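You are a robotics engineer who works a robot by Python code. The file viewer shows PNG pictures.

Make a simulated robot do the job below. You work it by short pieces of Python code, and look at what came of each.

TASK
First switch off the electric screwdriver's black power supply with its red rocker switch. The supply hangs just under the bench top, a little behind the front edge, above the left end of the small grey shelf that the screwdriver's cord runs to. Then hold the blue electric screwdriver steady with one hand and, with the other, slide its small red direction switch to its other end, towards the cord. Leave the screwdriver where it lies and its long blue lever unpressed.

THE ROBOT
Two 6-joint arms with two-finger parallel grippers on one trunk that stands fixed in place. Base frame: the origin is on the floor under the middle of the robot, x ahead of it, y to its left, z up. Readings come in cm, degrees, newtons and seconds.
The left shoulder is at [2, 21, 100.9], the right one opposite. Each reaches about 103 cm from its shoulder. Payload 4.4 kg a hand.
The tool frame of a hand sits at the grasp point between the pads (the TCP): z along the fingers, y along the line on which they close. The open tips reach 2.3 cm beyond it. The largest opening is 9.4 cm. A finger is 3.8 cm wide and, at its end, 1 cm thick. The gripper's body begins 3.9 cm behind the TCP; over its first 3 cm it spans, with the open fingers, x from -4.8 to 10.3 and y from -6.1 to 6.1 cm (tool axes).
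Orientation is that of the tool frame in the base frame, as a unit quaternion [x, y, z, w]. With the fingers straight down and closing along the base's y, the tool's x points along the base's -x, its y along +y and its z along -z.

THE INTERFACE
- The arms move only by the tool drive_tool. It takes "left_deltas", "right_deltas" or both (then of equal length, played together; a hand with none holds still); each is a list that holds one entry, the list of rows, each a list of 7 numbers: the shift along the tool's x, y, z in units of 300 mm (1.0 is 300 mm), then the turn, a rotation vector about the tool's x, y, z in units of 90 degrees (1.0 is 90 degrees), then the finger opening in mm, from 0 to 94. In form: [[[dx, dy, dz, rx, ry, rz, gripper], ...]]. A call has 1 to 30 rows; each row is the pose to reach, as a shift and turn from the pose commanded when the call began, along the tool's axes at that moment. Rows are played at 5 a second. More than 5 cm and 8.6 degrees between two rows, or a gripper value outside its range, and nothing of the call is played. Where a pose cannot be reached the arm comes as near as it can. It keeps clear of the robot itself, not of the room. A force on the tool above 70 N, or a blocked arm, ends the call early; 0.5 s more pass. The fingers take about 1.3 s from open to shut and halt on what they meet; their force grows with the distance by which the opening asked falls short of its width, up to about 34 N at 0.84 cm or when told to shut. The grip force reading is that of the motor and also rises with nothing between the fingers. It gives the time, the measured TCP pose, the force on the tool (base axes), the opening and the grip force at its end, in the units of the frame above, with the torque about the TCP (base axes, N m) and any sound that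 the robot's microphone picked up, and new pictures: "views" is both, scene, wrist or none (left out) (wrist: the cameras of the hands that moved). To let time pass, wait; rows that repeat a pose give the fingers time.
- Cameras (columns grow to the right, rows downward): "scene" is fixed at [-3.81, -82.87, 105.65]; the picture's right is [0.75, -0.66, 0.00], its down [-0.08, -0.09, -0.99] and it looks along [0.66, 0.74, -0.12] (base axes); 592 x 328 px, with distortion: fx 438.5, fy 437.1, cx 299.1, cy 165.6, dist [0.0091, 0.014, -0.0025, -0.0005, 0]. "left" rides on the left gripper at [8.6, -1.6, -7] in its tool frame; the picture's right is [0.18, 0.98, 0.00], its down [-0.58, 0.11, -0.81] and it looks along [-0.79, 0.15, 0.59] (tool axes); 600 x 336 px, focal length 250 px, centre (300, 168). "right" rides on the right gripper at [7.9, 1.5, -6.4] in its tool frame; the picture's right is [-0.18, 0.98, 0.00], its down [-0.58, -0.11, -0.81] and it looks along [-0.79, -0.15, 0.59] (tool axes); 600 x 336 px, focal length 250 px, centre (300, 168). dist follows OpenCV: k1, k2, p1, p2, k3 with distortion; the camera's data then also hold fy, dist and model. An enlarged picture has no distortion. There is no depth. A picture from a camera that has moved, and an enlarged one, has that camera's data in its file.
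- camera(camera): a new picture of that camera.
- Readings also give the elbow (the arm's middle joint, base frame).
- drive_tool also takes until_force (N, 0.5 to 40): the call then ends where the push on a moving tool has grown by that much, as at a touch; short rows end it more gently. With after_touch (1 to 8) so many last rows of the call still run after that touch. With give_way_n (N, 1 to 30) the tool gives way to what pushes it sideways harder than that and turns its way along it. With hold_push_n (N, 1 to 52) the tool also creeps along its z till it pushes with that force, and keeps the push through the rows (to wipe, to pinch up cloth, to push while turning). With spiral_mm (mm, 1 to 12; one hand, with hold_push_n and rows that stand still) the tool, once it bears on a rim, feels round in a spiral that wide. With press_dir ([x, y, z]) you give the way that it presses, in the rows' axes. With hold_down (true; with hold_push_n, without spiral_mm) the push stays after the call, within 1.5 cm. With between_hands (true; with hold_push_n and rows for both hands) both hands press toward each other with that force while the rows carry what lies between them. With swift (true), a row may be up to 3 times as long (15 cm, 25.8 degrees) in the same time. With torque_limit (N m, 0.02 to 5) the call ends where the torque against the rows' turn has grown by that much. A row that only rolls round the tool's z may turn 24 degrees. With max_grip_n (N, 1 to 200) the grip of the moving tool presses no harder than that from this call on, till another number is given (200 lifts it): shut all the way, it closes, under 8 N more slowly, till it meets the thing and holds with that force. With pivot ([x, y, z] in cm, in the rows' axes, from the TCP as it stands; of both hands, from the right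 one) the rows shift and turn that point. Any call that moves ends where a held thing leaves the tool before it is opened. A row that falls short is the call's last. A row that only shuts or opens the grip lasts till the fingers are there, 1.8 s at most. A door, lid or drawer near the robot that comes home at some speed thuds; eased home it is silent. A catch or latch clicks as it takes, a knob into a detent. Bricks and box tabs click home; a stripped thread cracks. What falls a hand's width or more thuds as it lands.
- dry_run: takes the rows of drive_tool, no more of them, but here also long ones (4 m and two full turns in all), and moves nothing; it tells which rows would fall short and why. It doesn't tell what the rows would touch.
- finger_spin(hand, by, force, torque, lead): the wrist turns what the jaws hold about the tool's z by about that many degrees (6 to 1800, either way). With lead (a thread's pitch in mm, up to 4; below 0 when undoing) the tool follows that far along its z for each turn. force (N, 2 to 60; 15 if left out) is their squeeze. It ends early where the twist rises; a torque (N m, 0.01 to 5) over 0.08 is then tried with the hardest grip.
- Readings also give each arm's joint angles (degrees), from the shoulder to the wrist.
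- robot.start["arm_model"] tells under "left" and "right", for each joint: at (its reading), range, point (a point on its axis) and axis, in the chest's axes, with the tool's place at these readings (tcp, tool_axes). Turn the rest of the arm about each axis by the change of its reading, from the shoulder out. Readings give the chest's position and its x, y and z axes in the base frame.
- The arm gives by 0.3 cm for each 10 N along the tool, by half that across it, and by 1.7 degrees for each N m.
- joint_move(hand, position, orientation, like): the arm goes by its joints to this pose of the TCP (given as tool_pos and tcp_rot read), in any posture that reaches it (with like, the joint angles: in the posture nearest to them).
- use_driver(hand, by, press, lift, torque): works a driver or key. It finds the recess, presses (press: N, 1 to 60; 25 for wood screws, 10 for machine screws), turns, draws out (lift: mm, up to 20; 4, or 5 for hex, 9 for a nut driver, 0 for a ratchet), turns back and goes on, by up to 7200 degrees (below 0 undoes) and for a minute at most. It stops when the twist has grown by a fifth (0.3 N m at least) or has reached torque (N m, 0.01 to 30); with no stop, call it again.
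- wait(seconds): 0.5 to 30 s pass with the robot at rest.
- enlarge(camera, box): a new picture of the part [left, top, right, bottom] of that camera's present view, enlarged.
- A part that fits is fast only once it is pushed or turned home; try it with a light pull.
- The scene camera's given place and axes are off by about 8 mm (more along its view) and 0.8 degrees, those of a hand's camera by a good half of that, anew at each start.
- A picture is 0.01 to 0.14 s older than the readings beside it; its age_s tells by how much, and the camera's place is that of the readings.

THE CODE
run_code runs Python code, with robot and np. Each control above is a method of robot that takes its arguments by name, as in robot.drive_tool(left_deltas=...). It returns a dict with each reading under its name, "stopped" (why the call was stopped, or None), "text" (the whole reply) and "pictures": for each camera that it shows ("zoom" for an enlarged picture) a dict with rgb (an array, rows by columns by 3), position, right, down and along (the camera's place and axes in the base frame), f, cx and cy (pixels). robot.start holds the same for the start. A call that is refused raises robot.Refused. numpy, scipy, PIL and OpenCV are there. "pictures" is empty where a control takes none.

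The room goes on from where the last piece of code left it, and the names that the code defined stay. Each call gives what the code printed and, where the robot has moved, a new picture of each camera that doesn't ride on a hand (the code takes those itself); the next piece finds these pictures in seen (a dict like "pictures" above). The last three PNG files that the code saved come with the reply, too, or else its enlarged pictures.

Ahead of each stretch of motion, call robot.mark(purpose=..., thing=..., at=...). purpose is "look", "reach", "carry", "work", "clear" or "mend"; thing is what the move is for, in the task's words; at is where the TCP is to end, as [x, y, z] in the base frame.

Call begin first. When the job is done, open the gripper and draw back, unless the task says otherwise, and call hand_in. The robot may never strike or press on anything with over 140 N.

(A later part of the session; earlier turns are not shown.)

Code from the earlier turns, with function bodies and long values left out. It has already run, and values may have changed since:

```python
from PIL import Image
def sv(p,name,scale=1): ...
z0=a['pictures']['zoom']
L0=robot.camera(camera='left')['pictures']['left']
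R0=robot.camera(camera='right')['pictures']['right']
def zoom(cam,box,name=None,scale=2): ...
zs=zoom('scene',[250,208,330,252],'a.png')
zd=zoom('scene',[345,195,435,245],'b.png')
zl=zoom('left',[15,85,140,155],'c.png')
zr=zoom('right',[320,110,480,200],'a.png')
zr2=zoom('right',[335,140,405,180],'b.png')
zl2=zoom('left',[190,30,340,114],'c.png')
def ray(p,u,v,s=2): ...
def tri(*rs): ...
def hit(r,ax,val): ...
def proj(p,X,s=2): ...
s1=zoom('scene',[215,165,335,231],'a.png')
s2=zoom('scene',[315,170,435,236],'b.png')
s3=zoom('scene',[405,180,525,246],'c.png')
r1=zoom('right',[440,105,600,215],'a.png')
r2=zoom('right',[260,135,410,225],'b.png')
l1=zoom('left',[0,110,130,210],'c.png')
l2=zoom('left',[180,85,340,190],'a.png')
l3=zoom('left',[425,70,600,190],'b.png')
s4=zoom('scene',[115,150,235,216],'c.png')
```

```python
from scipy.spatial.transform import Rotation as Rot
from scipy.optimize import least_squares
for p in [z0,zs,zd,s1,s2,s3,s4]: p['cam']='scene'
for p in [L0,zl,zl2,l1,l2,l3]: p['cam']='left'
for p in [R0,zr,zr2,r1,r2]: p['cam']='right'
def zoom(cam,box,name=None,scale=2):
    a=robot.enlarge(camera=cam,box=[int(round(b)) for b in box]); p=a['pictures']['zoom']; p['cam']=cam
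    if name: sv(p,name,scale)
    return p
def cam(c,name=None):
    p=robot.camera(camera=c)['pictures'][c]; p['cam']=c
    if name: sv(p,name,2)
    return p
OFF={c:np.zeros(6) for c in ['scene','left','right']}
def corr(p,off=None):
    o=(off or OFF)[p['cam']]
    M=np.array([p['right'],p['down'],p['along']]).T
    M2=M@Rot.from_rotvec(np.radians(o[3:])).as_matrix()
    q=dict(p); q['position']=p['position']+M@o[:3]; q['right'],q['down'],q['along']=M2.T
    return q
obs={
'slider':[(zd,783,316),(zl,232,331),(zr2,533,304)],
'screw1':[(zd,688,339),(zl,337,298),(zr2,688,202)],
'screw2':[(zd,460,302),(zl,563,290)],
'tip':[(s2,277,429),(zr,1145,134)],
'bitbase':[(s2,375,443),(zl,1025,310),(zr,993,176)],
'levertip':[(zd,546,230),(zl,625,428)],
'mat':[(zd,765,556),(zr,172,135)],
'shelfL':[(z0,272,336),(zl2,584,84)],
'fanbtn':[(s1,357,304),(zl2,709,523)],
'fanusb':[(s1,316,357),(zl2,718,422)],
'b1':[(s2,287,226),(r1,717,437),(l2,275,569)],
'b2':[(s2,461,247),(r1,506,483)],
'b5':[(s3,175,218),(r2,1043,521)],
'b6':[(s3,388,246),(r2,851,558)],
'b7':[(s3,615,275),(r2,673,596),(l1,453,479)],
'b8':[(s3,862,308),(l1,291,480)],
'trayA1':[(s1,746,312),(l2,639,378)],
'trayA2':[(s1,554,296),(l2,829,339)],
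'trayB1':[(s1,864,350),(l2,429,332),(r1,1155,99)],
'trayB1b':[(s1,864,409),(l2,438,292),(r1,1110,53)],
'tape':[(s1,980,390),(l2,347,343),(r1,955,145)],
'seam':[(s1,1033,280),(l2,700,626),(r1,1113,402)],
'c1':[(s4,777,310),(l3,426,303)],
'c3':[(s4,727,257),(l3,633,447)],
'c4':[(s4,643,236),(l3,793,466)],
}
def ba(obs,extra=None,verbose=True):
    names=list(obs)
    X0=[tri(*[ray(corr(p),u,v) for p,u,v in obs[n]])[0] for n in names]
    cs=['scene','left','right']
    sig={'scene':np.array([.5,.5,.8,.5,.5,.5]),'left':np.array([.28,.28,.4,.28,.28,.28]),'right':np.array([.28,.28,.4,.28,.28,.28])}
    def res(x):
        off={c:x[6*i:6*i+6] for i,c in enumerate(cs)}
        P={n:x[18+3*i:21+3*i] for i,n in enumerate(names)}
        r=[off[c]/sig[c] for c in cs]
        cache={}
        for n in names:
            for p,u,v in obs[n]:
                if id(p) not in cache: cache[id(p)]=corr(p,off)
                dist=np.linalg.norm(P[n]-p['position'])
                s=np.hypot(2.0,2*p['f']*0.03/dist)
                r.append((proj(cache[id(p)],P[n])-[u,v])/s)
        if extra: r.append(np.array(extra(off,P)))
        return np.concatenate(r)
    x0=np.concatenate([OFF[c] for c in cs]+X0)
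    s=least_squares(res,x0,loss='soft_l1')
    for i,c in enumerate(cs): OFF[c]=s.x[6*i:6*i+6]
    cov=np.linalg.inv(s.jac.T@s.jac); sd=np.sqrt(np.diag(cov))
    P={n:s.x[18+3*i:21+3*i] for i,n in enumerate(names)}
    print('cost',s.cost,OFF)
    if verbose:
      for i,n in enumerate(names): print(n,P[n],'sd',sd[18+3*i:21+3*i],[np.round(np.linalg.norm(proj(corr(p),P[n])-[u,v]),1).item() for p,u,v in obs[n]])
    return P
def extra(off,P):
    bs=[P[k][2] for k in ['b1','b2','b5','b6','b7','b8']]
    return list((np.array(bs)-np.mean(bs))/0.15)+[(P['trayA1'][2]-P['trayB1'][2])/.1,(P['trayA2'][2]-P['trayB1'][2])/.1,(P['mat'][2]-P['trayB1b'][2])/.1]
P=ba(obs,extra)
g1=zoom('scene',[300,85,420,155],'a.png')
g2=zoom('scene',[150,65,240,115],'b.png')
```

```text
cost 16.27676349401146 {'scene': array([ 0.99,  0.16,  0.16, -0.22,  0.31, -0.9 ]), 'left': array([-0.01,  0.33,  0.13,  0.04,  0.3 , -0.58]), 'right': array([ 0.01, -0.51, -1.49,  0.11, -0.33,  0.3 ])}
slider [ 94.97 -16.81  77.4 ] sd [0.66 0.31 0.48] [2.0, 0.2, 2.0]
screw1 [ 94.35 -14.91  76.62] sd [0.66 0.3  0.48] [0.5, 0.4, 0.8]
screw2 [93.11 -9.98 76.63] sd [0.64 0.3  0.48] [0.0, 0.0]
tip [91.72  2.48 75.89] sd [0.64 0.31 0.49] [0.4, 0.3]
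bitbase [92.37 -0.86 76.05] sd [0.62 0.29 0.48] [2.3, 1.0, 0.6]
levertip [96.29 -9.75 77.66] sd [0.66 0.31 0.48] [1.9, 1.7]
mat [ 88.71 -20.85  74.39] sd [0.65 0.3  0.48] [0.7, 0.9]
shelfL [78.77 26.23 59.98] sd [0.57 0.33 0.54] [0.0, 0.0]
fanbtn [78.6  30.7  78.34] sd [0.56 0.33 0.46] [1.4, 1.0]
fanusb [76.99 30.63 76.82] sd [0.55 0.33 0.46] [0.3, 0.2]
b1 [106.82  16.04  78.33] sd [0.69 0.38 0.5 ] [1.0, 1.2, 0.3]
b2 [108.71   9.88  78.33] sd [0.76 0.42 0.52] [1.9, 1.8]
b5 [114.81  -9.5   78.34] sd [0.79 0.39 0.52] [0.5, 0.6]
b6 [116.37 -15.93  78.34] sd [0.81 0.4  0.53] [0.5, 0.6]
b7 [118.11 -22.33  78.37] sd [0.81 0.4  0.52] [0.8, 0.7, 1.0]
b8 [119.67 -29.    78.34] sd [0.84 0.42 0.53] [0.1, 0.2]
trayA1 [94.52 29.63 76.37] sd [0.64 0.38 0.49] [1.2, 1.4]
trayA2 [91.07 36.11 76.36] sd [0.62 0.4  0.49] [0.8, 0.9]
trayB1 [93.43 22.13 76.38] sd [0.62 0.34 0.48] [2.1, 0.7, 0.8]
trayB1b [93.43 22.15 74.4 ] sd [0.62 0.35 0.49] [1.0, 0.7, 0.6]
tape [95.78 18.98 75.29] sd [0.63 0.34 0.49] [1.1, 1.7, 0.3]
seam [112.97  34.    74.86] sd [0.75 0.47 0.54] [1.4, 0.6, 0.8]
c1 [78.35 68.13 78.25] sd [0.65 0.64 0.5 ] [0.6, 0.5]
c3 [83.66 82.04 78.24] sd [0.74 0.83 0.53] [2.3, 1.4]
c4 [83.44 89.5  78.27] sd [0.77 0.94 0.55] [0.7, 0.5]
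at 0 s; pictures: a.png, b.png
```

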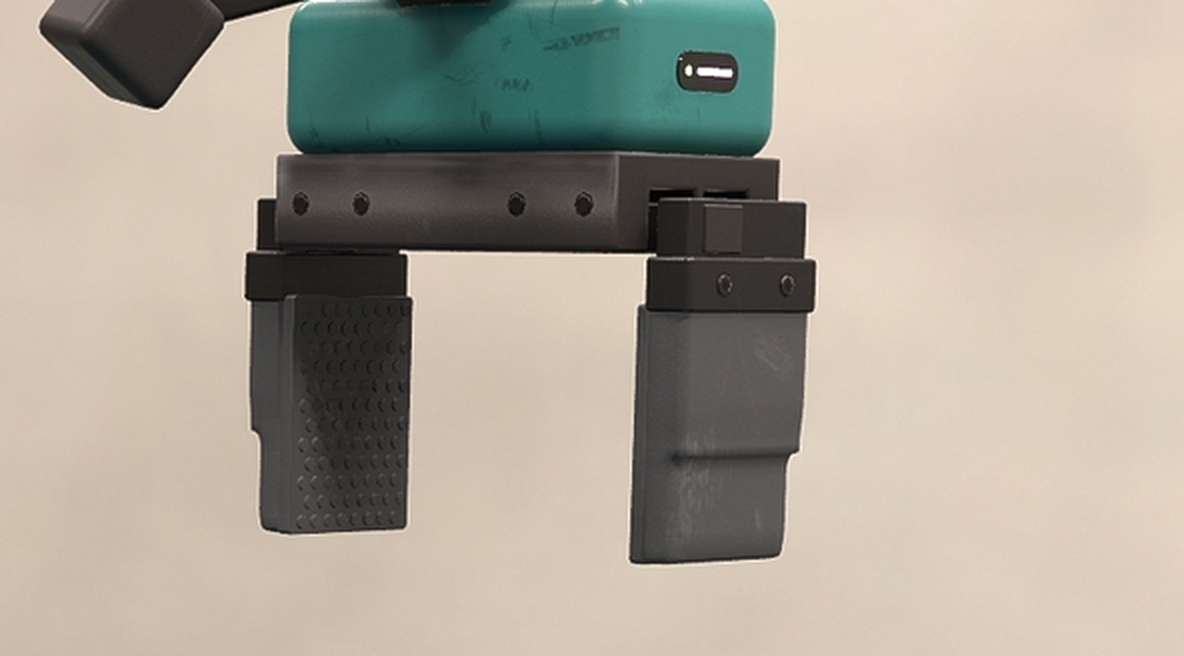

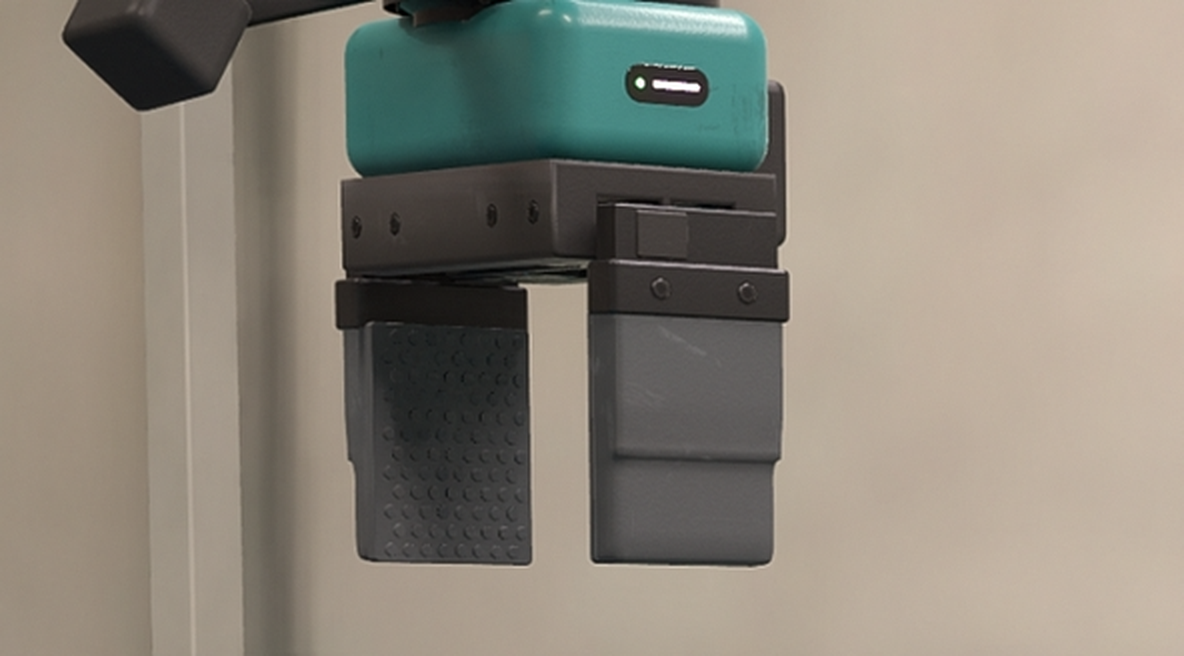

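```python
st=robot.start
def pose(r,h): return np.array(r[h+'_tool_pos'],float),Rot.from_quat(r[h+'_tcp_rot'])
PL0=(np.array([58.03,30.64,108.63]),Rot.from_quat([0,1,0,0])); PR0=(np.array([63.34,-24.17,101.96]),Rot.from_quat([0,1,0,0]))
def W(ps,x): return ps[0]+ps[1].apply(x)
hand_obs=[] # (pic,pose,key,u,v)
for k,uv in zip(['m2','m1','p1','p2'],[(309,424),(470,438),(806,467),(927,477)]): hand_obs.append((L0,pose(st,'left'),k,*uv))
for k,uv in zip(['m2','m1','p1','p2'],[(313,517),(415,509),(700,491),(833,482)]): hand_obs.append((R0,pose(st,'right'),k,*uv))
for k,uv in zip(['p2','p1','m1','m2'],[(300,203),(361,203),(516,204),(583,204)]): hand_obs.append((g1,PR0,k,*uv))
for k,uv in zip(['p2','p1','m1','m2'],[(356,226),(394,223),(492,215),(533,212)]): hand_obs.append((g2,PL0,k,*uv))
for k,uv in zip(['tpp','tmp','tpm'],[(289,535),(408,530),(629,563)]): hand_obs.append((g1,PR0,k,*uv))
for k,uv in zip(['tpp','tmp','tpm'],[(375,564),(532,565),(591,563)]): hand_obs.append((g2,PL0,k,*uv))
for k,uv in zip(['tpm','tmm','tpp','tmp'],[(396,124),(415,252),(820,199),(751,300)]): hand_obs.append((L0,pose(st,'left'),k,*uv))
for k,uv in zip(['tpm','tmm','tpp','tmp'],[(398,250),(457,330),(778,186),(768,281)]): hand_obs.append((R0,pose(st,'right'),k,*uv))
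print(pose(st,'left')[1].inv().apply(L0['position']-pose(st,'left')[0]),pose(st,'right')[1].inv().apply(R0['position']-pose(st,'right')[0]))
G=np.array([2.6,2.4,4.3,-4.9,1.85])
def gp(k,g):
    a,b1,b2,c,w=g
    return {'m2':[a,-b2,c],'m1':[a,-b1,c],'p1':[a,b1,c],'p2':[a,b2,c],'tpp':[w,4.7,2.3],'tmp':[-w,4.7,2.3],'tpm':[w,-4.7,2.3],'tmm':[-w,-4.7,2.3]}[k]
def ba(obs,extra=None,verbose=True):
    global G
    names=list(obs)
    X0=[tri(*[ray(corr(p),u,v) for p,u,v in obs[n]])[0] for n in names]
    cs=['scene','left','right']
    sig={'scene':np.array([.6,.6,1.,.6,.6,.6]),'left':np.array([.35,.35,.6,.35,.35,.35]),'right':np.array([.35,.35,.6,.35,.35,.35])}
    def res(x):
        off={c:x[6*i:6*i+6] for i,c in enumerate(cs)}
        g=x[18:23]
        P={n:x[23+3*i:26+3*i] for i,n in enumerate(names)}
        r=[off[c]/sig[c] for c in cs]+[[(g[4]-1.85)/.1]]
        cache={}
        def C(p):
            if id(p) not in cache: cache[id(p)]=corr(p,off)
            return cache[id(p)]
        for n in names:
            for p,u,v in obs[n]:
                dist=np.linalg.norm(P[n]-p['position'])
                s=np.hypot(2.0,2*p['f']*0.05/dist)
                r.append((proj(C(p),P[n])-[u,v])/s)
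        for p,ps,k,u,v in hand_obs:
            X=W(ps,gp(k,g) if isinstance(k,str) else k); dist=np.linalg.norm(X-p['position'])
            s=np.hypot(2.0,2*p['f']*0.08/dist)
            r.append((proj(C(p),X)-[u,v])/s)
        if extra: r.append(np.array(extra(off,P)))
        return np.concatenate(r)
    x0=np.concatenate([OFF[c] for c in cs]+[G]+X0)
    s=least_squares(res,x0,loss='soft_l1')
    for i,c in enumerate(cs): OFF[c]=s.x[6*i:6*i+6]
    G=s.x[18:23]
    cov=np.linalg.inv(s.jac.T@s.jac); sd=np.sqrt(np.diag(cov))
    P={n:s.x[23+3*i:26+3*i] for i,n in enumerate(names)}
    print('cost',s.cost,OFF,G)
    if verbose:
      for i,n in enumerate(names):
        if verbose is True or n in verbose: print(n,P[n],'sd',sd[23+3*i:26+3*i],[np.round(np.linalg.norm(proj(corr(p),P[n])-[u,v]),1).item() for p,u,v in obs[n]])
      print([np.round(np.linalg.norm(proj(corr(p),W(ps,gp(k,G) if isinstance(k,str) else k))-[u,v]),1).item() for p,ps,k,u,v in hand_obs])
    return P
P=ba(obs,extra)
```

```text
[ 8.49 -1.63 -6.87] [ 7.98  1.48 -6.45]
cost 19.386950391430418 {'scene': array([ 0.46,  0.11,  1.3 , -0.06,  0.39, -0.97]), 'left': array([-0.1 ,  0.49, -0.06,  0.07,  0.2 , -0.51]), 'right': array([ 0.29, -0.42, -1.84,  0.15, -0.3 ,  0.38])} [ 2.62  2.15  3.91 -4.82  1.84]
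slider [ 94.31 -16.51  78.02] sd [0.16 0.11 0.17] [3.1, 0.3, 3.4]
screw1 [ 93.71 -14.63  77.26] sd [0.15 0.1  0.16] [1.4, 0.2, 2.1]
screw2 [92.49 -9.75 77.27] sd [0.15 0.11 0.16] [0.5, 0.4]
tip [91.15  2.58 76.53] sd [0.23 0.15 0.19] [0.8, 0.6]
bitbase [91.78 -0.73 76.69] sd [0.16 0.09 0.16] [2.7, 1.0, 0.9]
levertip [95.62 -9.52 78.29] sd [0.16 0.11 0.17] [1.7, 1.3]
mat [ 88.1  -20.5   75.05] sd [0.16 0.1  0.16] [0.8, 0.3]
shelfL [78.39 26.1  60.79] sd [0.22 0.12 0.22] [0.4, 0.2]
fanbtn [78.25 30.53 78.94] sd [0.16 0.1  0.14] [1.0, 0.9]
fanusb [76.65 30.46 77.43] sd [0.16 0.1  0.14] [0.5, 0.4]
b1 [106.07  15.97  78.99] sd [0.22 0.12 0.21] [1.4, 1.1, 0.5]
b2 [107.88   9.84  79.01] sd [0.35 0.22 0.24] [2.0, 1.7]
b5 [113.85  -9.33  79.02] sd [0.3  0.16 0.24] [0.8, 0.8]
b6 [115.39 -15.68  79.02] sd [0.3  0.16 0.24] [0.8, 0.9]
b7 [117.14 -21.98  79.02] sd [0.23 0.16 0.24] [0.2, 0.4, 0.6]
b8 [118.67 -28.57  78.99] sd [0.24 0.18 0.24] [0.5, 0.6]
trayA1 [93.94 29.43 77.04] sd [0.22 0.12 0.18] [1.4, 1.6]
trayA2 [90.55 35.84 77.03] sd [0.21 0.13 0.17] [0.9, 1.0]
trayB1 [92.86 22.02 77.04] sd [0.18 0.11 0.17] [1.7, 0.6, 0.6]
trayB1b [92.86 22.04 75.08] sd [0.19 0.11 0.17] [0.8, 0.9, 0.9]
tape [95.18 18.9  75.97] sd [0.19 0.11 0.18] [1.0, 1.5, 0.3]
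seam [112.14  33.69  75.6 ] sd [0.29 0.16 0.25] [0.9, 0.4, 0.8]
c1 [78.05 67.53 78.9 ] sd [0.25 0.31 0.19] [0.4, 0.3]
c3 [83.28 81.21 78.92] sd [0.35 0.48 0.22] [2.7, 1.6]
c4 [83.06 88.55 78.96] sd [0.37 0.56 0.24] [0.3, 0.2]
[2.5, 1.9, 1.5, 1.0, 1.3, 1.1, 0.6, 1.2, 1.8, 1.4, 0.7, 0.9, 1.3, 1.0, 1.4, 1.2, 3.2, 1.1, 3.2, 4.1, 1.4, 2.5, 2.8, 1.5, 4.3, 3.1, 4.9, 1.2, 0.9, 10.8]
at 0 s; pictures: none, as the robot has not moved
```

```python
def cr(p,u,v): return ray(corr(p),u,v)
E=[hit(cr(zs,0,38),2,75),hit(cr(zs,1184,250),2,75),hit(cr(zd,0,424),2,75),hit(cr(zd,1184,632),2,75),hit(cr(zl2,80,329),2,75),hit(cr(zl2,1200,274),2,75),hit(cr(zr,0,186),2,75),hit(cr(zr,505,22),2,75),hit(cr(s4,0,362),2,75)]
E=np.array(E);print(E)
c0=E.mean(0);t=np.linalg.svd(E-c0)[2][0]; t*=np.sign(t[1]); nb=np.array([t[1],-t[0],0]); tb=t
print(nb,np.degrees(np.arctan2(nb[1],nb[0])),(E@nb))
d0=(E@nb).mean()
def hp(r,n,d):
    o,v=r; return o+v*(d-o@n)/(v@n)
def B(X): return np.array([X@nb-d0,X@tb,X[2]])
def Bi(a,b,z): return nb*(a+d0)+tb*b+np.array([0,0,z])
print('under edge',B(hp(cr(zs,0,166),nb,d0)),B(hp(cr(zs,1184,392),nb,d0)))
print('shelf',B(P['shelfL']),B(hit(cr(z0,838,475),2,60.8)),B(hit(cr(z0,893,430),2,60.8)))
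for sb in [1,2,3,4,5]:
    print(sb,[B(hp(cr(zs,u,v),nb,d0+sb)) for u,v in [(232,412),(632,495),(394,325),(550,357),(310,262),(305,360)]])
print(B(hit(cr(zs,772,442),2,hp(cr(zs,632,495),nb,d0+3)[2])))
zk=zoom('scene',[260,220,284,236],'a.png')
im=Image.fromarray((255*(zk['rgb']/255.)**0.55).astype('uint8')).resize((1184,656),Image.LANCZOS); im.save('a.png')
zb=zoom('scene',[0,150,320,328],'b.png')
```

```text
[[ 75.64  27.5   75.  ]
 [ 82.72  -0.32  75.  ]
 [ 83.87  -4.72  75.  ]
 [ 90.11 -28.22  75.  ]
 [ 78.76  16.06  75.  ]
 [ 72.56  40.5   75.  ]
 [ 89.14 -25.01  75.  ]
 [ 85.95 -12.52  75.  ]
 [ 58.36  95.32  75.  ]]
[0.97 0.25 0.  ] 14.346421687395415 [80.1  80.06 80.09 80.31 80.28 80.33 80.17 80.17 80.16]
under edge [ 0.    7.96 72.22] [  0.   -20.82  72.26]
shelf [ 2.23  5.86 60.79] [  2.28 -36.33  60.8 ] [ 11.09 -36.23  60.8 ]
1 [array([ 1.  ,  2.48, 67.6 ]), array([ 1.  , -7.68, 67.66]), array([ 1.  , -1.7 , 70.16]), array([ 1.  , -5.62, 70.15]), array([ 1.  ,  0.47, 71.13]), array([ 1.  ,  0.58, 69.04])]
2 [array([ 2.  ,  3.26, 67.24]), array([ 2.  , -6.99, 67.3 ]), array([ 2.  , -0.96, 69.82]), array([ 2.  , -4.92, 69.81]), array([ 2.  ,  1.24, 70.8 ]), array([ 2.  ,  1.34, 68.69])]
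3 [array([ 3.  ,  4.04, 66.88]), array([ 3.  , -6.31, 66.94]), array([ 3.  , -0.22, 69.48]), array([ 3.  , -4.21, 69.47]), array([ 3.  ,  2.  , 70.47]), array([ 3.  ,  2.1 , 68.34])]
4 [array([ 4.  ,  4.82, 66.52]), array([ 4.  , -5.62, 66.57]), array([ 4.  ,  0.52, 69.14]), array([ 4.  , -3.51, 69.13]), array([ 4.  ,  2.76, 70.14]), array([ 4.  ,  2.87, 67.99])]
5 [array([ 5.  ,  5.61, 66.15]), array([ 5.  , -4.94, 66.21]), array([ 5.  ,  1.27, 68.81]), array([ 5.  , -2.8 , 68.79]), array([ 5.  ,  3.53, 69.82]), array([ 5.  ,  3.63, 67.64])]
[ 7.93 -6.47 66.94]
at 0 s; pictures: a.png, b.png
```

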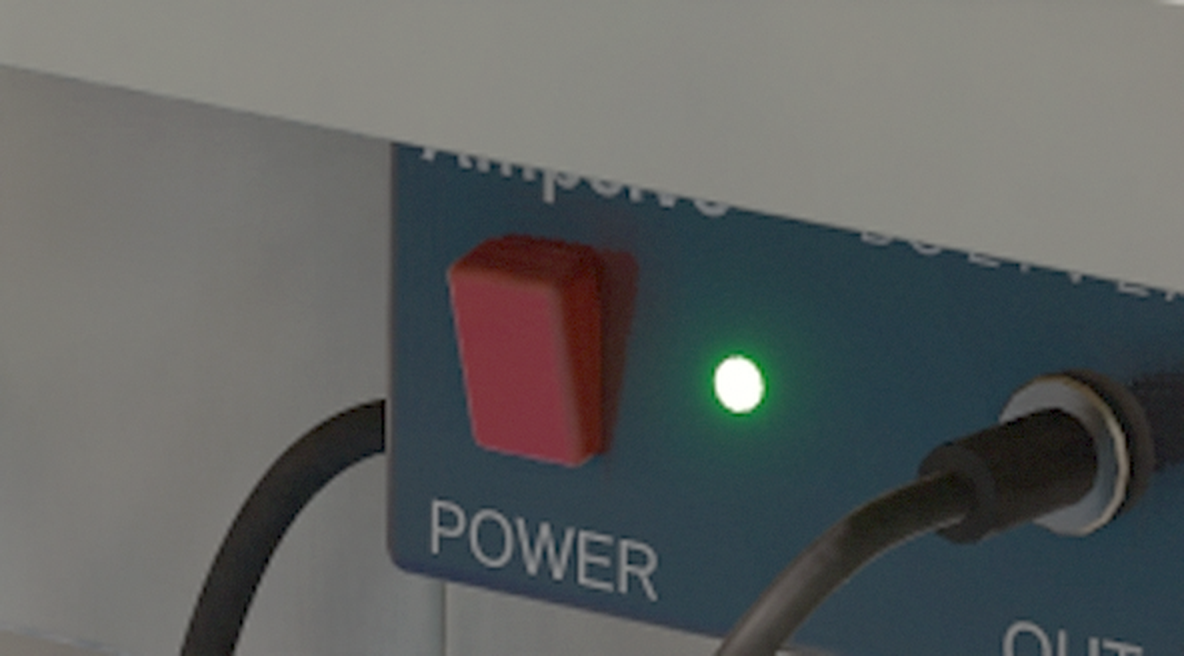

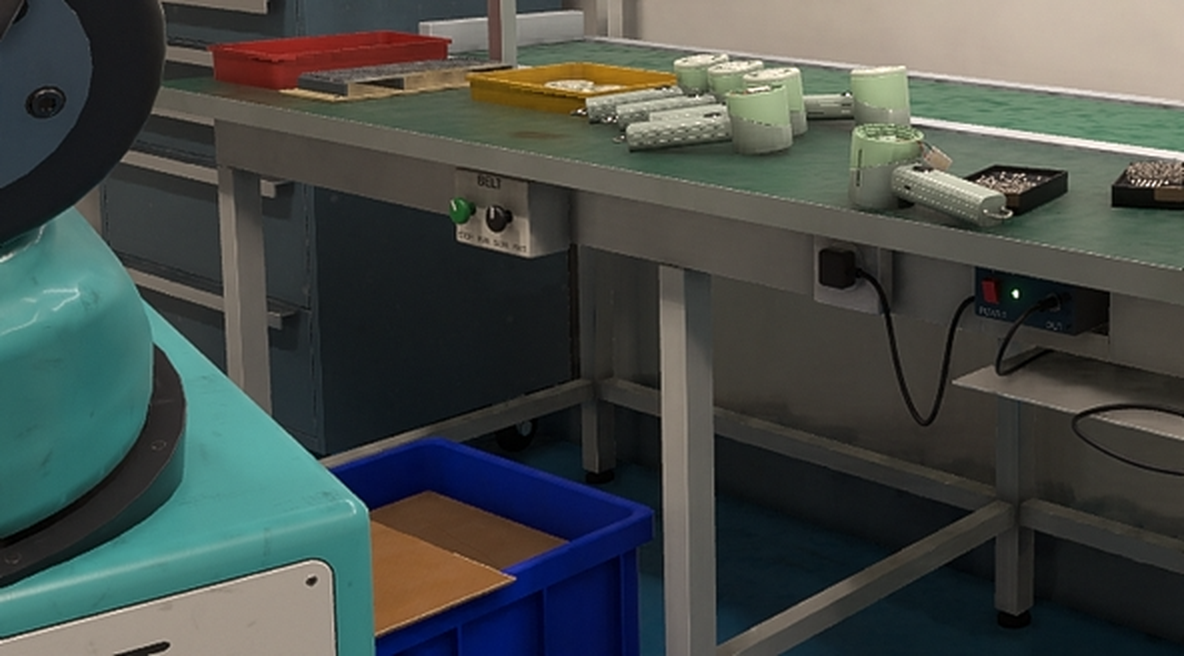

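```python
AM=st['arm_model']; CH=np.array([0,0,100.9])
def fk(h,q,full=False):
    m=AM[h]; R=np.eye(3); t=np.zeros(3); pts=[]
    for i in range(7):
        a=np.array(m['axis'][i]); p=np.array(m['point'][i])
        pts.append(R@p+t+CH)
        if np.linalg.norm(a)<.5: continue
        Ri=Rot.from_rotvec(a/np.linalg.norm(a)*np.radians(q[i]-m['at'][i])).as_matrix()
        t=t+R@(p-Ri@p); R=R@Ri
    pos=R@np.array(m['tcp'])+t+CH; Rt=Rot.from_matrix(R@np.array(m['tool_axes']).T)
    return (pos,Rt,np.array(pts)) if full else (pos,Rt)
def ik(h,pos,R,q0):
    idx=[0,1,3,4,5,6]; rg=np.array(AM[h]['range'])[idx]
    def f(x):
        q=np.zeros(7);q[idx]=x;p,r=fk(h,q)
        return np.r_[p-pos,20*(r*R.inv()).as_rotvec()]
    s=least_squares(f,np.clip(np.array(q0,float)[idx],rg[:,0]+.01,rg[:,1]-.01),bounds=(rg[:,0],rg[:,1]))
    q=np.zeros(7);q[idx]=s.x
    return q,np.linalg.norm(s.fun)
def frame(z,y):
    z=np.array(z,float);z/=np.linalg.norm(z);y=np.array(y,float);y=y-z*(y@z);y/=np.linalg.norm(y)
    return Rot.from_matrix(np.array([np.cross(y,z),y,z]).T)
Z=np.array([0,0,1.]);rad=np.radians
Rp=frame(nb*np.cos(rad(20))-Z*np.sin(rad(20)),tb)
edge=np.array([-1.85,0,2.3])
tgt=Bi(3.3,2.8,69.8)-Rp.apply(edge)
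pre=tgt-Rp.apply([0,0,13])
qL0=np.array(st['left_joint angles'])
for seed in [[0,50,0,80,0,-40,0],[0,50,0,80,-120,50,120]]:
    q,e=ik('left',pre,Rp,seed);print(q,e, ik('left',tgt,Rp,q))
    for s in np.linspace(0,1,7):
        p,r,pts=fk('left',qL0+(q-qL0)*s,True);print('  ',B(p),r.apply([0,0,1]),pts[3])
print(tgt,pre)
print(zk['f'],[B(hp(cr(zk,u,v),nb,d0+4)) for u,v in [(603,252),(603,455),(738,384)]])
print([B(hp(cr(zk,u,v),tb,2.2)) for u,v in [(555,285),(583,464)]])
```

```text
[ -4.92  66.52   0.   111.05  25.46 -73.83 -21.1 ] 2.944557870688683e-14 (array([  0.17,  73.52,   0.  ,  87.37,  23.08, -58.23, -27.62]), np.float64(3.8351362021275695e-13))
   [-16.36  15.29 108.61] [-0.  0. -1.] [ 22.9   33.19 141.11]
   [-12.83   7.84 100.7 ] [ 0.19 -0.2  -0.96] [ 28.17  31.68 138.36]
   [-10.2    2.12  93.83] [ 0.39 -0.32 -0.86] [ 32.99  30.02 134.97]
   [-8.38 -1.19 87.67] [ 0.58 -0.33 -0.74] [ 37.29  28.25 130.97]
   [-7.71 -1.89 82.03] [ 0.76 -0.22 -0.62] [ 41.    26.38 126.46]
   [-8.7  -0.29 77.08] [ 0.87 -0.01 -0.49] [ 44.03  24.45 121.49]
   [-11.71   2.8   73.29] [ 0.91  0.23 -0.34] [ 46.36  22.48 116.17]
[   8.73   65.98    0.    118.23 -164.     80.14  160.04] 1.669989283071361 (array([  10.96,   73.08,    0.  ,   94.16, -164.  ,   63.38,  155.05]), np.float64(1.905200404777513))
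   [-16.36  15.29 108.61] [-0.  0. -1.] [ 22.9   33.19 141.11]
   [-12.97  19.01 102.9 ] [-0.07  0.36 -0.93] [ 28.2   32.67 138.04]
   [-9.41 20.42 97.95] [-0.01  0.64 -0.77] [ 33.04  32.38 134.21]
   [-6.38 19.01 92.69] [ 0.18  0.79 -0.58] [ 37.31  32.27 129.68]
   [-5.06 14.96 86.58] [ 0.44  0.78 -0.44] [ 40.92  32.29 124.56]
   [-6.61  9.02 79.85] [ 0.7   0.61 -0.38] [ 43.8   32.4  118.94]
   [-11.72   2.35  73.47] [ 0.88  0.3  -0.37] [ 45.87  32.53 112.95]
[77.48 22.71 68.85] [65.65 19.68 73.29]
6935.8 [array([ 4.  ,  2.22, 70.21]), array([ 4.  ,  2.19, 68.15]), array([ 4.  ,  0.53, 69.15])]
[array([ 3.2 ,  2.2 , 70.04]), array([ 3.69,  2.2 , 68.13])]
at 0 s; pictures: none, as the robot has not moved
```

```python
print('cord',B(tri(cr(L0,396,90),cr(R0,1030,35))[0]),'box',tri(cr(L0,235,5),cr(R0,695,55)))
qpre,e=ik('left',pre,Rp,[0,50,0,80,0,-40,0])
robot.mark(purpose='reach',thing="red rocker switch of the power supply",at=[float(v) for v in tgt])
r=robot.joint_move(hand='left',position=[float(v) for v in pre],orientation=[float(v) for v in Rp.as_quat()],like=[float(v) for v in qpre])
print(r['text'])
L1=cam('left','a.png')
uv=proj(corr(L1),Bi(4,1,69),1);print(uv)
L1z=zoom('left',[uv[0]-75,max(0,uv[1]-42),uv[0]+75,max(0,uv[1]-42)+84],'b.png')
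```

```text
cord [ 1.57 -8.4  61.16] box (array([ 87.36, -15.36,  38.34]), array([0.02, 0.02]))
time: 4.4
left_tool_pos: [65.61, 19.66, 73.36]
left_tcp_rot: [-0.102, 0.813, 0.072, 0.569]
left_ft_force: [-0.8, -0.3, -0.3]
left_wrist_torque: [0.01, 0.01, -0.04]
left_grip_width: 9.41
left_gripper_force: 0.1
left_joint angles: [-5.0, 66.5, 0.0, 111.1, 25.5, -73.9, -21.1]
left_elbow: [46.41, 22.42, 116.34]
right_tool_pos: [63.37, -24.18, 101.9]
right_tcp_rot: [0.0, 1.0, 0.001, -0.001]
right_ft_force: [-0.1, 0.6, -0.2]
right_wrist_torque: [-0.01, -0.01, 0.01]
right_grip_width: 9.4
right_gripper_force: 0.1
right_joint angles: [-9.2, 32.1, 0.0, 98.3, -24.3, 55.4, 24.2]
right_elbow: [30.08, -29.43, 137.65]
chest position: [-0.0, -0.07, 100.97]
chest axes: [[1.0, -0.0001, 0.0], [0.0001, 1.0, 0.0], [0.0, 0.0, 1.0]]
[279.34  13.92]
at 4 s; pictures: scene, a.png, b.png
```

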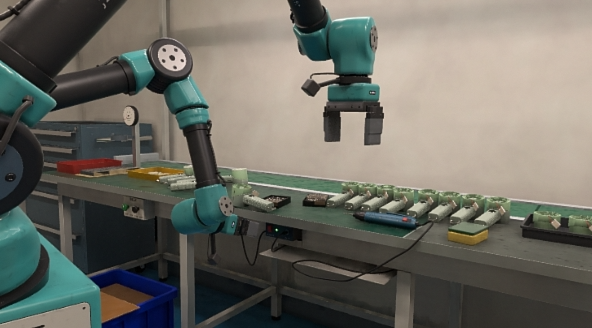

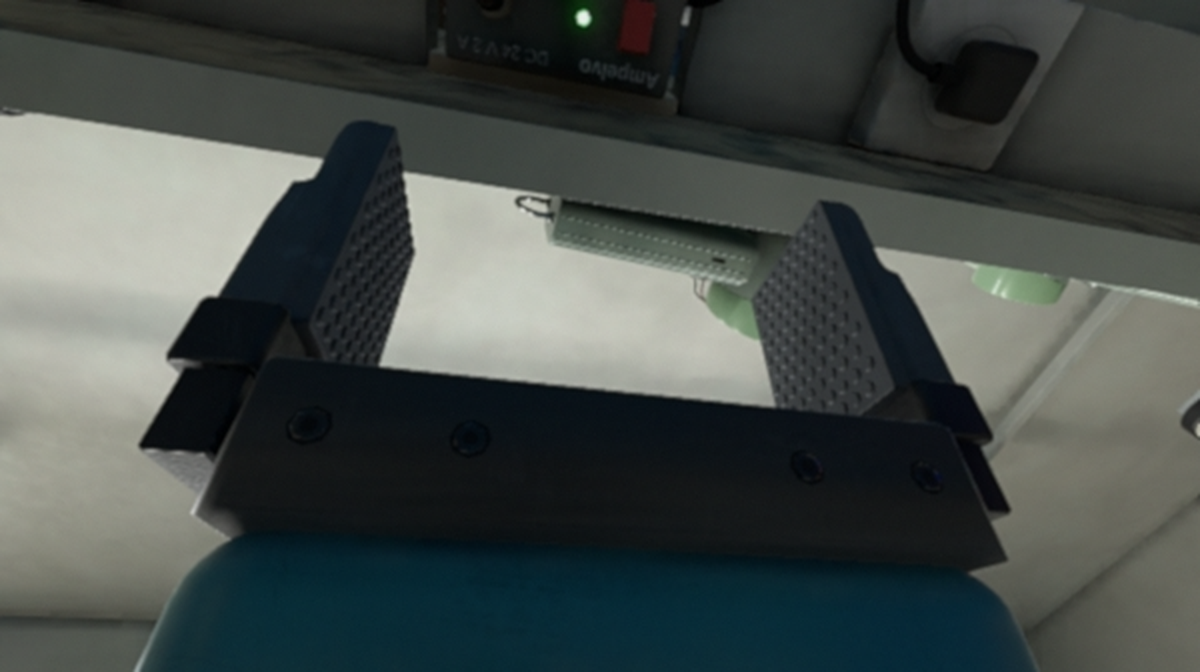

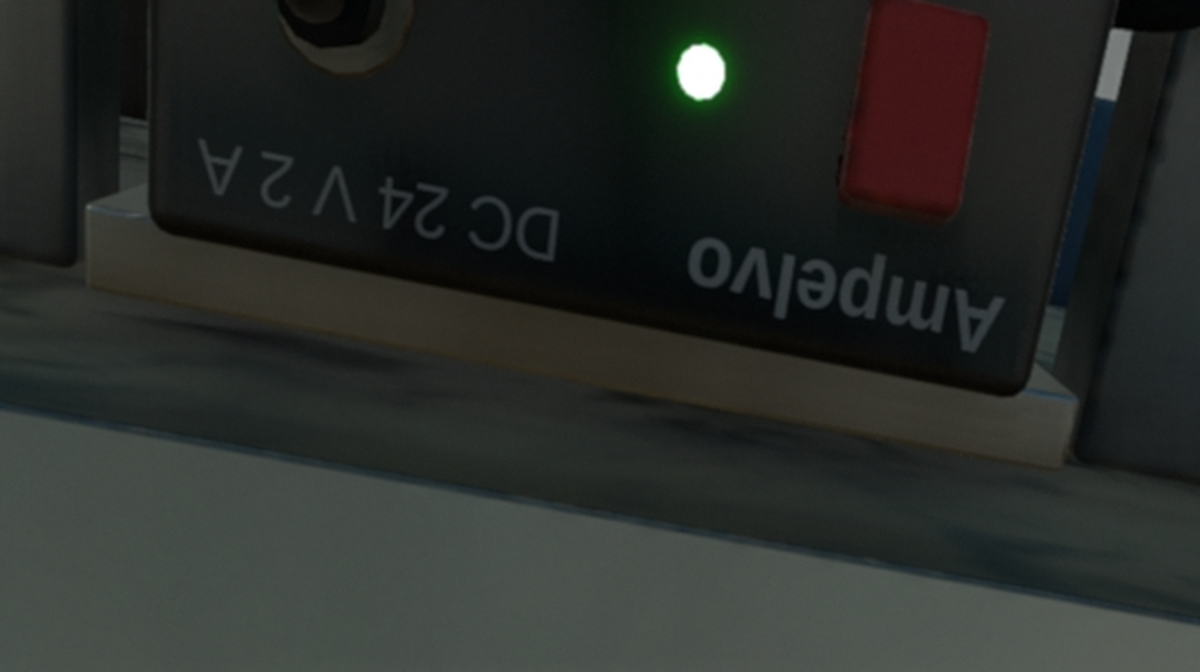

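```python
obs['led']=[(zk,738,384),(L1z,701,72)]
obs['rockTR']=[(zk,560,282),(L1z,843,200)]
obs['rockTL']=[(zk,449,268),(L1z,955,218)]
obs['fanusb'].append((L1,719,260))
for k in ['led','rockTR','rockTL']:
    x,e=tri(*[cr(*o) for o in obs[k]]);print(k,B(x),e)
P=ba(obs,extra,['led','rockTR','rockTL','fanusb','slider','mat'])
for k in ['led','rockTR','rockTL']: print(k,B(P[k]))
sb=B(P['led'])[0]
print('top of supply',B(hp(cr(L1z,1025,398),nb,d0+sb)),B(hp(cr(L1z,152,232),nb,d0+sb)))
print('under edge',B(hp(cr(L1z,0,405),nb,d0)),B(hp(cr(L1z,1200,622),nb,d0)))
print('rocker bottom',B(hp(cr(L1z,985,18),nb,d0+sb-.3)))
g3=zoom('scene',[160,180,320,270],'a.png')
```

```text
led [ 6.04  2.06 68.47] [0.02 0.02]
rockTR [ 5.44  3.88 69.39] [0.05 0.05]
rockTL [ 5.35  5.22 69.33] [0.05 0.05]
cost 19.953728245982873 {'scene': array([ 0.56,  0.09,  1.43, -0.06,  0.33, -0.97]), 'left': array([-0.1 ,  0.49, -0.07,  0.12,  0.2 , -0.55]), 'right': array([ 0.28, -0.42, -1.84,  0.16, -0.25,  0.36])} [ 2.62  2.15  3.91 -4.82  1.84]
slider [ 94.25 -16.48  78.06] sd [0.13 0.09 0.13] [3.3, 0.5, 3.4]
mat [ 88.05 -20.47  75.09] sd [0.14 0.09 0.13] [0.7, 0.3]
fanusb [76.57 30.43 77.48] sd [0.11 0.08 0.1 ] [0.6, 0.3, 0.5]
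led [82.99 23.35 68.48] sd [0.19 0.1  0.08] [2.6, 1.6]
rockTR [81.96 24.96 69.4 ] sd [0.2  0.11 0.08] [1.8, 1.2]
rockTL [81.54 26.24 69.34] sd [0.2  0.12 0.08] [1.4, 0.9]
[2.1, 1.7, 1.6, 1.2, 1.5, 0.9, 0.8, 1.4, 1.6, 1.2, 0.5, 0.6, 1.4, 1.1, 1.5, 1.3, 3.2, 0.6, 2.9, 4.1, 1.0, 2.5, 3.4, 1.8, 4.1, 2.7, 5.0, 1.0, 1.0, 10.9]
led [ 6.    2.06 68.48]
rockTR [ 5.4   3.88 69.4 ]
rockTL [ 5.32  5.22 69.34]
top of supply [ 6.    6.68 71.18] [ 6.   -4.14 71.24]
under edge [ 0.   -4.42 72.28] [ 0.    7.86 72.26]
rocker bottom [ 5.7   5.16 67.36]
at 4 s; pictures: a.png
```

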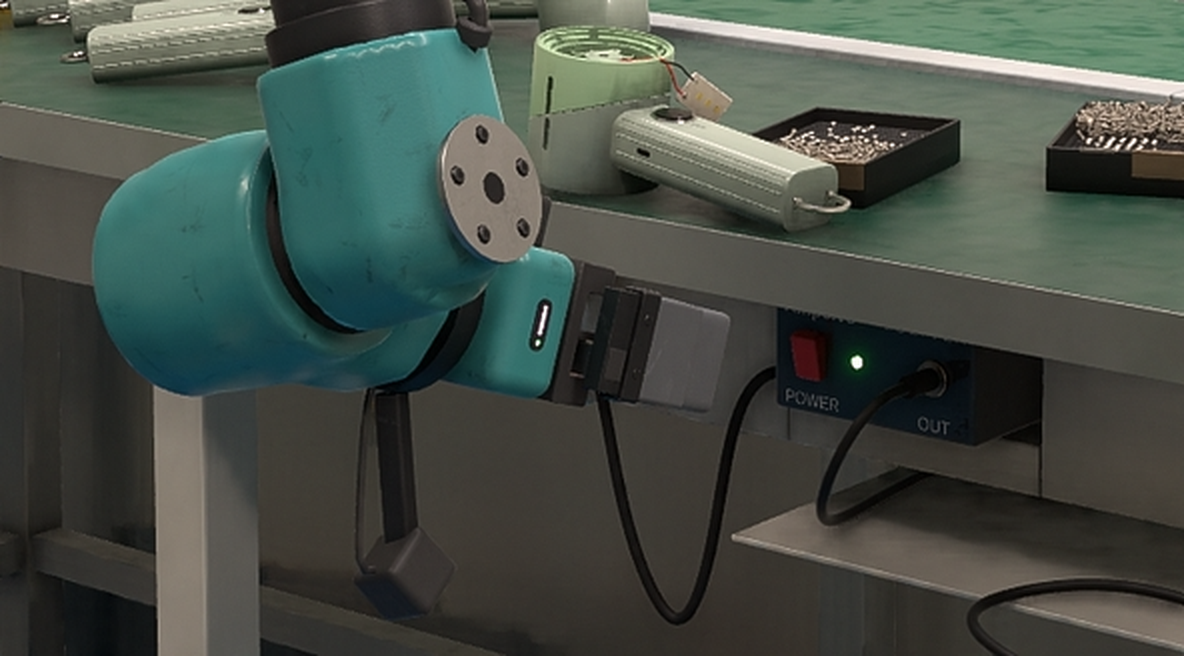

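```python
from scipy.spatial.transform import Slerp
CMD={'left':(pre.copy(),Rp),'right':pose(st,'right')}
GR={'left':94.,'right':94.}
def rows_from(h,poses):
    p0,R0_=CMD[h]; out=[]
    for p,R,g in poses:
        out.append([float(v) for v in np.r_[R0_.inv().apply(p-p0)/30,(R0_.inv()*R).as_rotvec()/(np.pi/2),g]])
    return [out]
def ease(s): return 0.5*s+0.5*(3*s*s-2*s**3)
def line(a,b,n,g0,g1,gend=1.0,bulge=None):
    sl=Slerp([0,1],Rot.concatenate([a[1],b[1]])); out=[]
    for i in range(1,n+1):
        s=min(1,ease(i/n)); p=a[0]+(b[0]-a[0])*s
        if bulge is not None: p=p+np.array(bulge)*4*s*(1-s)
        out.append((p,sl(s),g0+(g1-g0)*min(1,i/n/gend)))
    return out
def go(left=None,right=None,dry=False,**kw):
    a={}
    if left: a['left_deltas']=rows_from('left',left)
    if right: a['right_deltas']=rows_from('right',right)
    if dry:
        r=robot.dry_run(**a);print(r['text']);return r
    r=robot.drive_tool(**a,**kw)
    for h,ps in (('left',left),('right',right)):
        if ps:
            CMD[h]=(ps[-1][0].copy(),ps[-1][1]) if not r['stopped'] else pose(r,h); GR[h]=ps[-1][2]
    return r
def boxpts(x,y,z,n=6): return np.array([[a,b,c] for a in np.linspace(*x,n) for b in np.linspace(*y,n) for c in np.linspace(*z,n)])
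def handpts(w,h='left'):
    o=w/2; sy=-1 if h=='left' else 1
    return {'fing':np.vstack([boxpts((-1.9,1.9),(s*o,s*(o+1)),(0.2,2.3)) for s in(1,-1)]+[boxpts((-1.9,1.9),(s*o,s*(o+1.35)),(-2.7,0.2)) for s in(1,-1)]+[boxpts((-2.1,2.1),(s*o,s*(o+1.45)),(-5,-2.7)) for s in(1,-1)]),
    'rail':boxpts((-2.65,2.65),(-4.65,4.65),(-5.8,-3.9),12),'teal':boxpts((-3,3),(-5,5),(-9,-5.8)),'box':boxpts((-4.8,-2.6),(-2,2),(-8,-4.0)),
    'cam':boxpts((8,11.8),(0,sy*3.6),(-10,-6.2)),'wrist':boxpts((-5,5),(-5,5),(-23,-10.5))}
def Bm(X): return np.c_[X@nb-d0,X@tb,X[:,2]]
def benchclear(ps,w,h='left'):
    out={}
    for k,v in handpts(w,h).items():
        b=Bm(W(ps,v)); dx=np.maximum(-b[:,0],0); dz=np.maximum(np.maximum(72.26-b[:,2],b[:,2]-75.05),0)
        out[k]=round(float(np.hypot(dx,dz).min()),2)
    return out
RA=frame(nb*np.cos(rad(12))+Z*np.sin(rad(12)),Z)
eA=np.array([0,-0.85,2.3])
def atA(s,z=69.12): return (Bi(s,4.7,z)-RA.apply(eA),RA)
print(benchclear(atA(5.9),0))
path=line(CMD['left'],atA(3.6),16,94,0,gend=0.55,bulge=-nb*2.5-Z*0.8)
q=np.array(r['left_joint angles'])
for p,R,g in path:
    q,e=ik('left',p,R,q);print(B(p),q,round(e,2),benchclear((p,R),min(9.4,g/10+2.5)))
go(left=path,dry=True);
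```

```text
{'fing': 1.33, 'rail': 1.13, 'teal': 3.02, 'box': 1.87, 'cam': 4.83, 'wrist': 7.69}
[-11.59   2.87  73.04] [ -4.88  67.24   0.   110.41  25.93 -75.11 -24.42] 0.0 {'fing': 8.78, 'rail': 14.5, 'teal': 16.29, 'box': 14.3, 'cam': 20.62, 'wrist': 20.74}
[-11.4    2.96  72.73] [ -4.79  68.16   0.   109.54  26.38 -76.74 -28.64] 0.0 {'fing': 8.59, 'rail': 14.35, 'teal': 16.11, 'box': 14.1, 'cam': 20.42, 'wrist': 20.49}
[-11.11   3.07  72.37] [ -4.63  69.25   0.   108.45  26.7  -78.65 -33.63] 0.0 {'fing': 8.32, 'rail': 14.13, 'teal': 15.88, 'box': 13.83, 'cam': 20.13, 'wrist': 20.18}
[-10.71   3.19  72.  ] [ -4.37  70.46   0.   107.12  26.79 -80.76 -39.27] 0.0 {'fing': 7.96, 'rail': 13.81, 'teal': 15.58, 'box': 13.48, 'cam': 19.71, 'wrist': 19.79}
[-10.18   3.32  71.62] [ -4.    71.76   0.   105.57  26.55 -82.98 -45.43] 0.0 {'fing': 7.5, 'rail': 13.38, 'teal': 15.16, 'box': 13.03, 'cam': 19.14, 'wrist': 19.34}
[-9.52  3.46 71.25] [ -3.5   73.1    0.   103.81  25.9  -85.19 -52.  ] 0.0 {'fing': 6.9, 'rail': 12.82, 'teal': 14.61, 'box': 12.5, 'cam': 18.41, 'wrist': 18.83}
[-8.71  3.6  70.9 ] [ -2.88  74.44   0.   101.87  24.8  -87.29 -58.87] 0.0 {'fing': 6.17, 'rail': 12.1, 'teal': 13.9, 'box': 11.85, 'cam': 17.51, 'wrist': 18.18}
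[-7.77  3.75 70.58] [ -2.14  75.75   0.    99.76  23.24 -89.18 -65.94] 0.0 {'fing': 5.29, 'rail': 11.25, 'teal': 13.09, 'box': 11.04, 'cam': 16.45, 'wrist': 17.38}
[-6.7   3.9  70.31] [ -1.31  76.99   0.    97.54  21.27 -90.75 -73.05] 0.0 {'fing': 4.29, 'rail': 10.3, 'teal': 12.13, 'box': 10.09, 'cam': 15.24, 'wrist': 16.5}
[-5.54  4.04 70.07] [ -0.41  78.14   0.    95.23  18.95 -91.94 -80.08] 0.0 {'fing': 3.21, 'rail': 9.27, 'teal': 11.13, 'box': 9.1, 'cam': 13.91, 'wrist': 15.54}
[-4.31  4.18 69.88] [  0.53  79.2    0.    92.88  16.39 -92.71 -86.85] 0.0 {'fing': 2.07, 'rail': 8.17, 'teal': 10.03, 'box': 8.05, 'cam': 12.51, 'wrist': 14.5}
[-3.06  4.31 69.73] [  1.45  80.14   0.    90.54  13.73 -93.06 -93.21] 0.0 {'fing': 0.93, 'rail': 7.05, 'teal': 8.92, 'box': 6.99, 'cam': 11.09, 'wrist': 13.46}
[-1.83  4.43 69.62] [  2.33  80.98   0.    88.27  11.11 -93.03 -98.99] 0.0 {'fing': 0.0, 'rail': 5.97, 'teal': 7.87, 'box': 5.94, 'cam': 9.69, 'wrist': 12.42}
[-0.68  4.54 69.55] [   3.13   81.7     0.     86.15    8.67  -92.72 -104.05] 0.0 {'fing': 0.0, 'rail': 4.95, 'teal': 6.88, 'box': 4.97, 'cam': 8.4, 'wrist': 11.49}
[ 0.34  4.63 69.5 ] [   3.81   82.3     0.     84.26    6.54  -92.23 -108.25] 0.0 {'fing': 0.0, 'rail': 4.07, 'teal': 5.96, 'box': 4.15, 'cam': 7.27, 'wrist': 10.63}
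[ 1.17  4.7  69.47] [   4.35   82.77    0.     82.7     4.83  -91.69 -111.49] 0.0 {'fing': 0.11, 'rail': 3.33, 'teal': 5.23, 'box': 3.57, 'cam': 6.37, 'wrist': 9.93}
every row is in reach
at 4 s; pictures: scene
```

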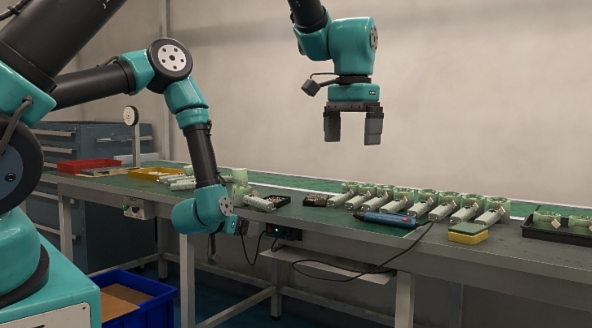

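```python
path=line(CMD['left'],atA(3.6),16,94,0,gend=0.25,bulge=-nb*2.5-Z*0.9)
print([benchclear((p,R),0)['fing'] for p,R,g in path])
r=go(left=path);print(r['text'])
a1=zoom('scene',[235,205,315,250],'a.png')
im=Image.fromarray((255*(a1['rgb']/255.)**0.6).astype('uint8')).resize((1184,656),Image.LANCZOS); im.save('a.png')
L2=cam('left','b.png')
L2z=zoom('left',[240,20,380,100],'c.png')
ps=pose(r,'left')
for pic in (a1,L2z):
    print([proj(corr(pic),P[k]) for k in ['led','rockTR','rockTL']],[proj(corr(pic),W(ps,x)) for x in ([1.84,0,2.3],[-1.84,0,2.3],[1.84,-1,2.3],[-1.84,-1,2.3])])
```

```text
[8.79, 8.62, 8.36, 8.0, 7.51, 6.89, 6.14, 5.26, 4.28, 3.21, 2.12, 1.16, 0.98, 1.12, 1.24, 1.33]
time: 8.2
left_tool_pos: [77.54, 24.53, 69.49]
left_tcp_rot: [0.386, 0.497, 0.616, 0.475]
left_ft_force: [0.9, 0.0, 0.0]
left_wrist_torque: [0.01, -0.02, 0.0]
left_grip_width: 0.02
left_gripper_force: 26.6
left_joint angles: [4.3, 82.7, 0.0, 82.9, 5.1, -91.9, -111.8]
left_elbow: [48.68, 24.73, 101.43]
right_tool_pos: [63.37, -24.17, 101.9]
right_tcp_rot: [0.0, 1.0, 0.001, -0.001]
right_ft_force: [0.7, 0.0, -0.2]
right_wrist_torque: [-0.01, -0.01, 0.0]
right_grip_width: 9.4
right_gripper_force: 0.0
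right_joint angles: [-9.2, 32.1, 0.0, 98.3, -24.3, 55.4, 24.2]
right_elbow: [30.08, -29.43, 137.65]
left joints allow a turn about the tool's z of: [60.0, -280.0]
chest position: [-0.0, -0.07, 100.97]
chest axes: [[1.0, 0.0, 0.0], [0.0, 1.0, 0.0], [0.0, 0.0, 1.0]]
[array([614.98, 362.01]), array([532.55, 313.36]), array([481.71, 307.14])] [array([381.16, 289.49]), array([515.07, 316.49]), array([386.71, 331.18]), array([520.42, 358.73])]
[array([210.47, 809.07]), array([374.87, 670.58]), array([396.65, 508.92])] [array([606.57, 560.77]), array([ 484.23, 1016.85]), array([422.79, 529.13]), array([337.29, 996.62])]
at 8 s; pictures: scene, a.png, b.png, c.png
```

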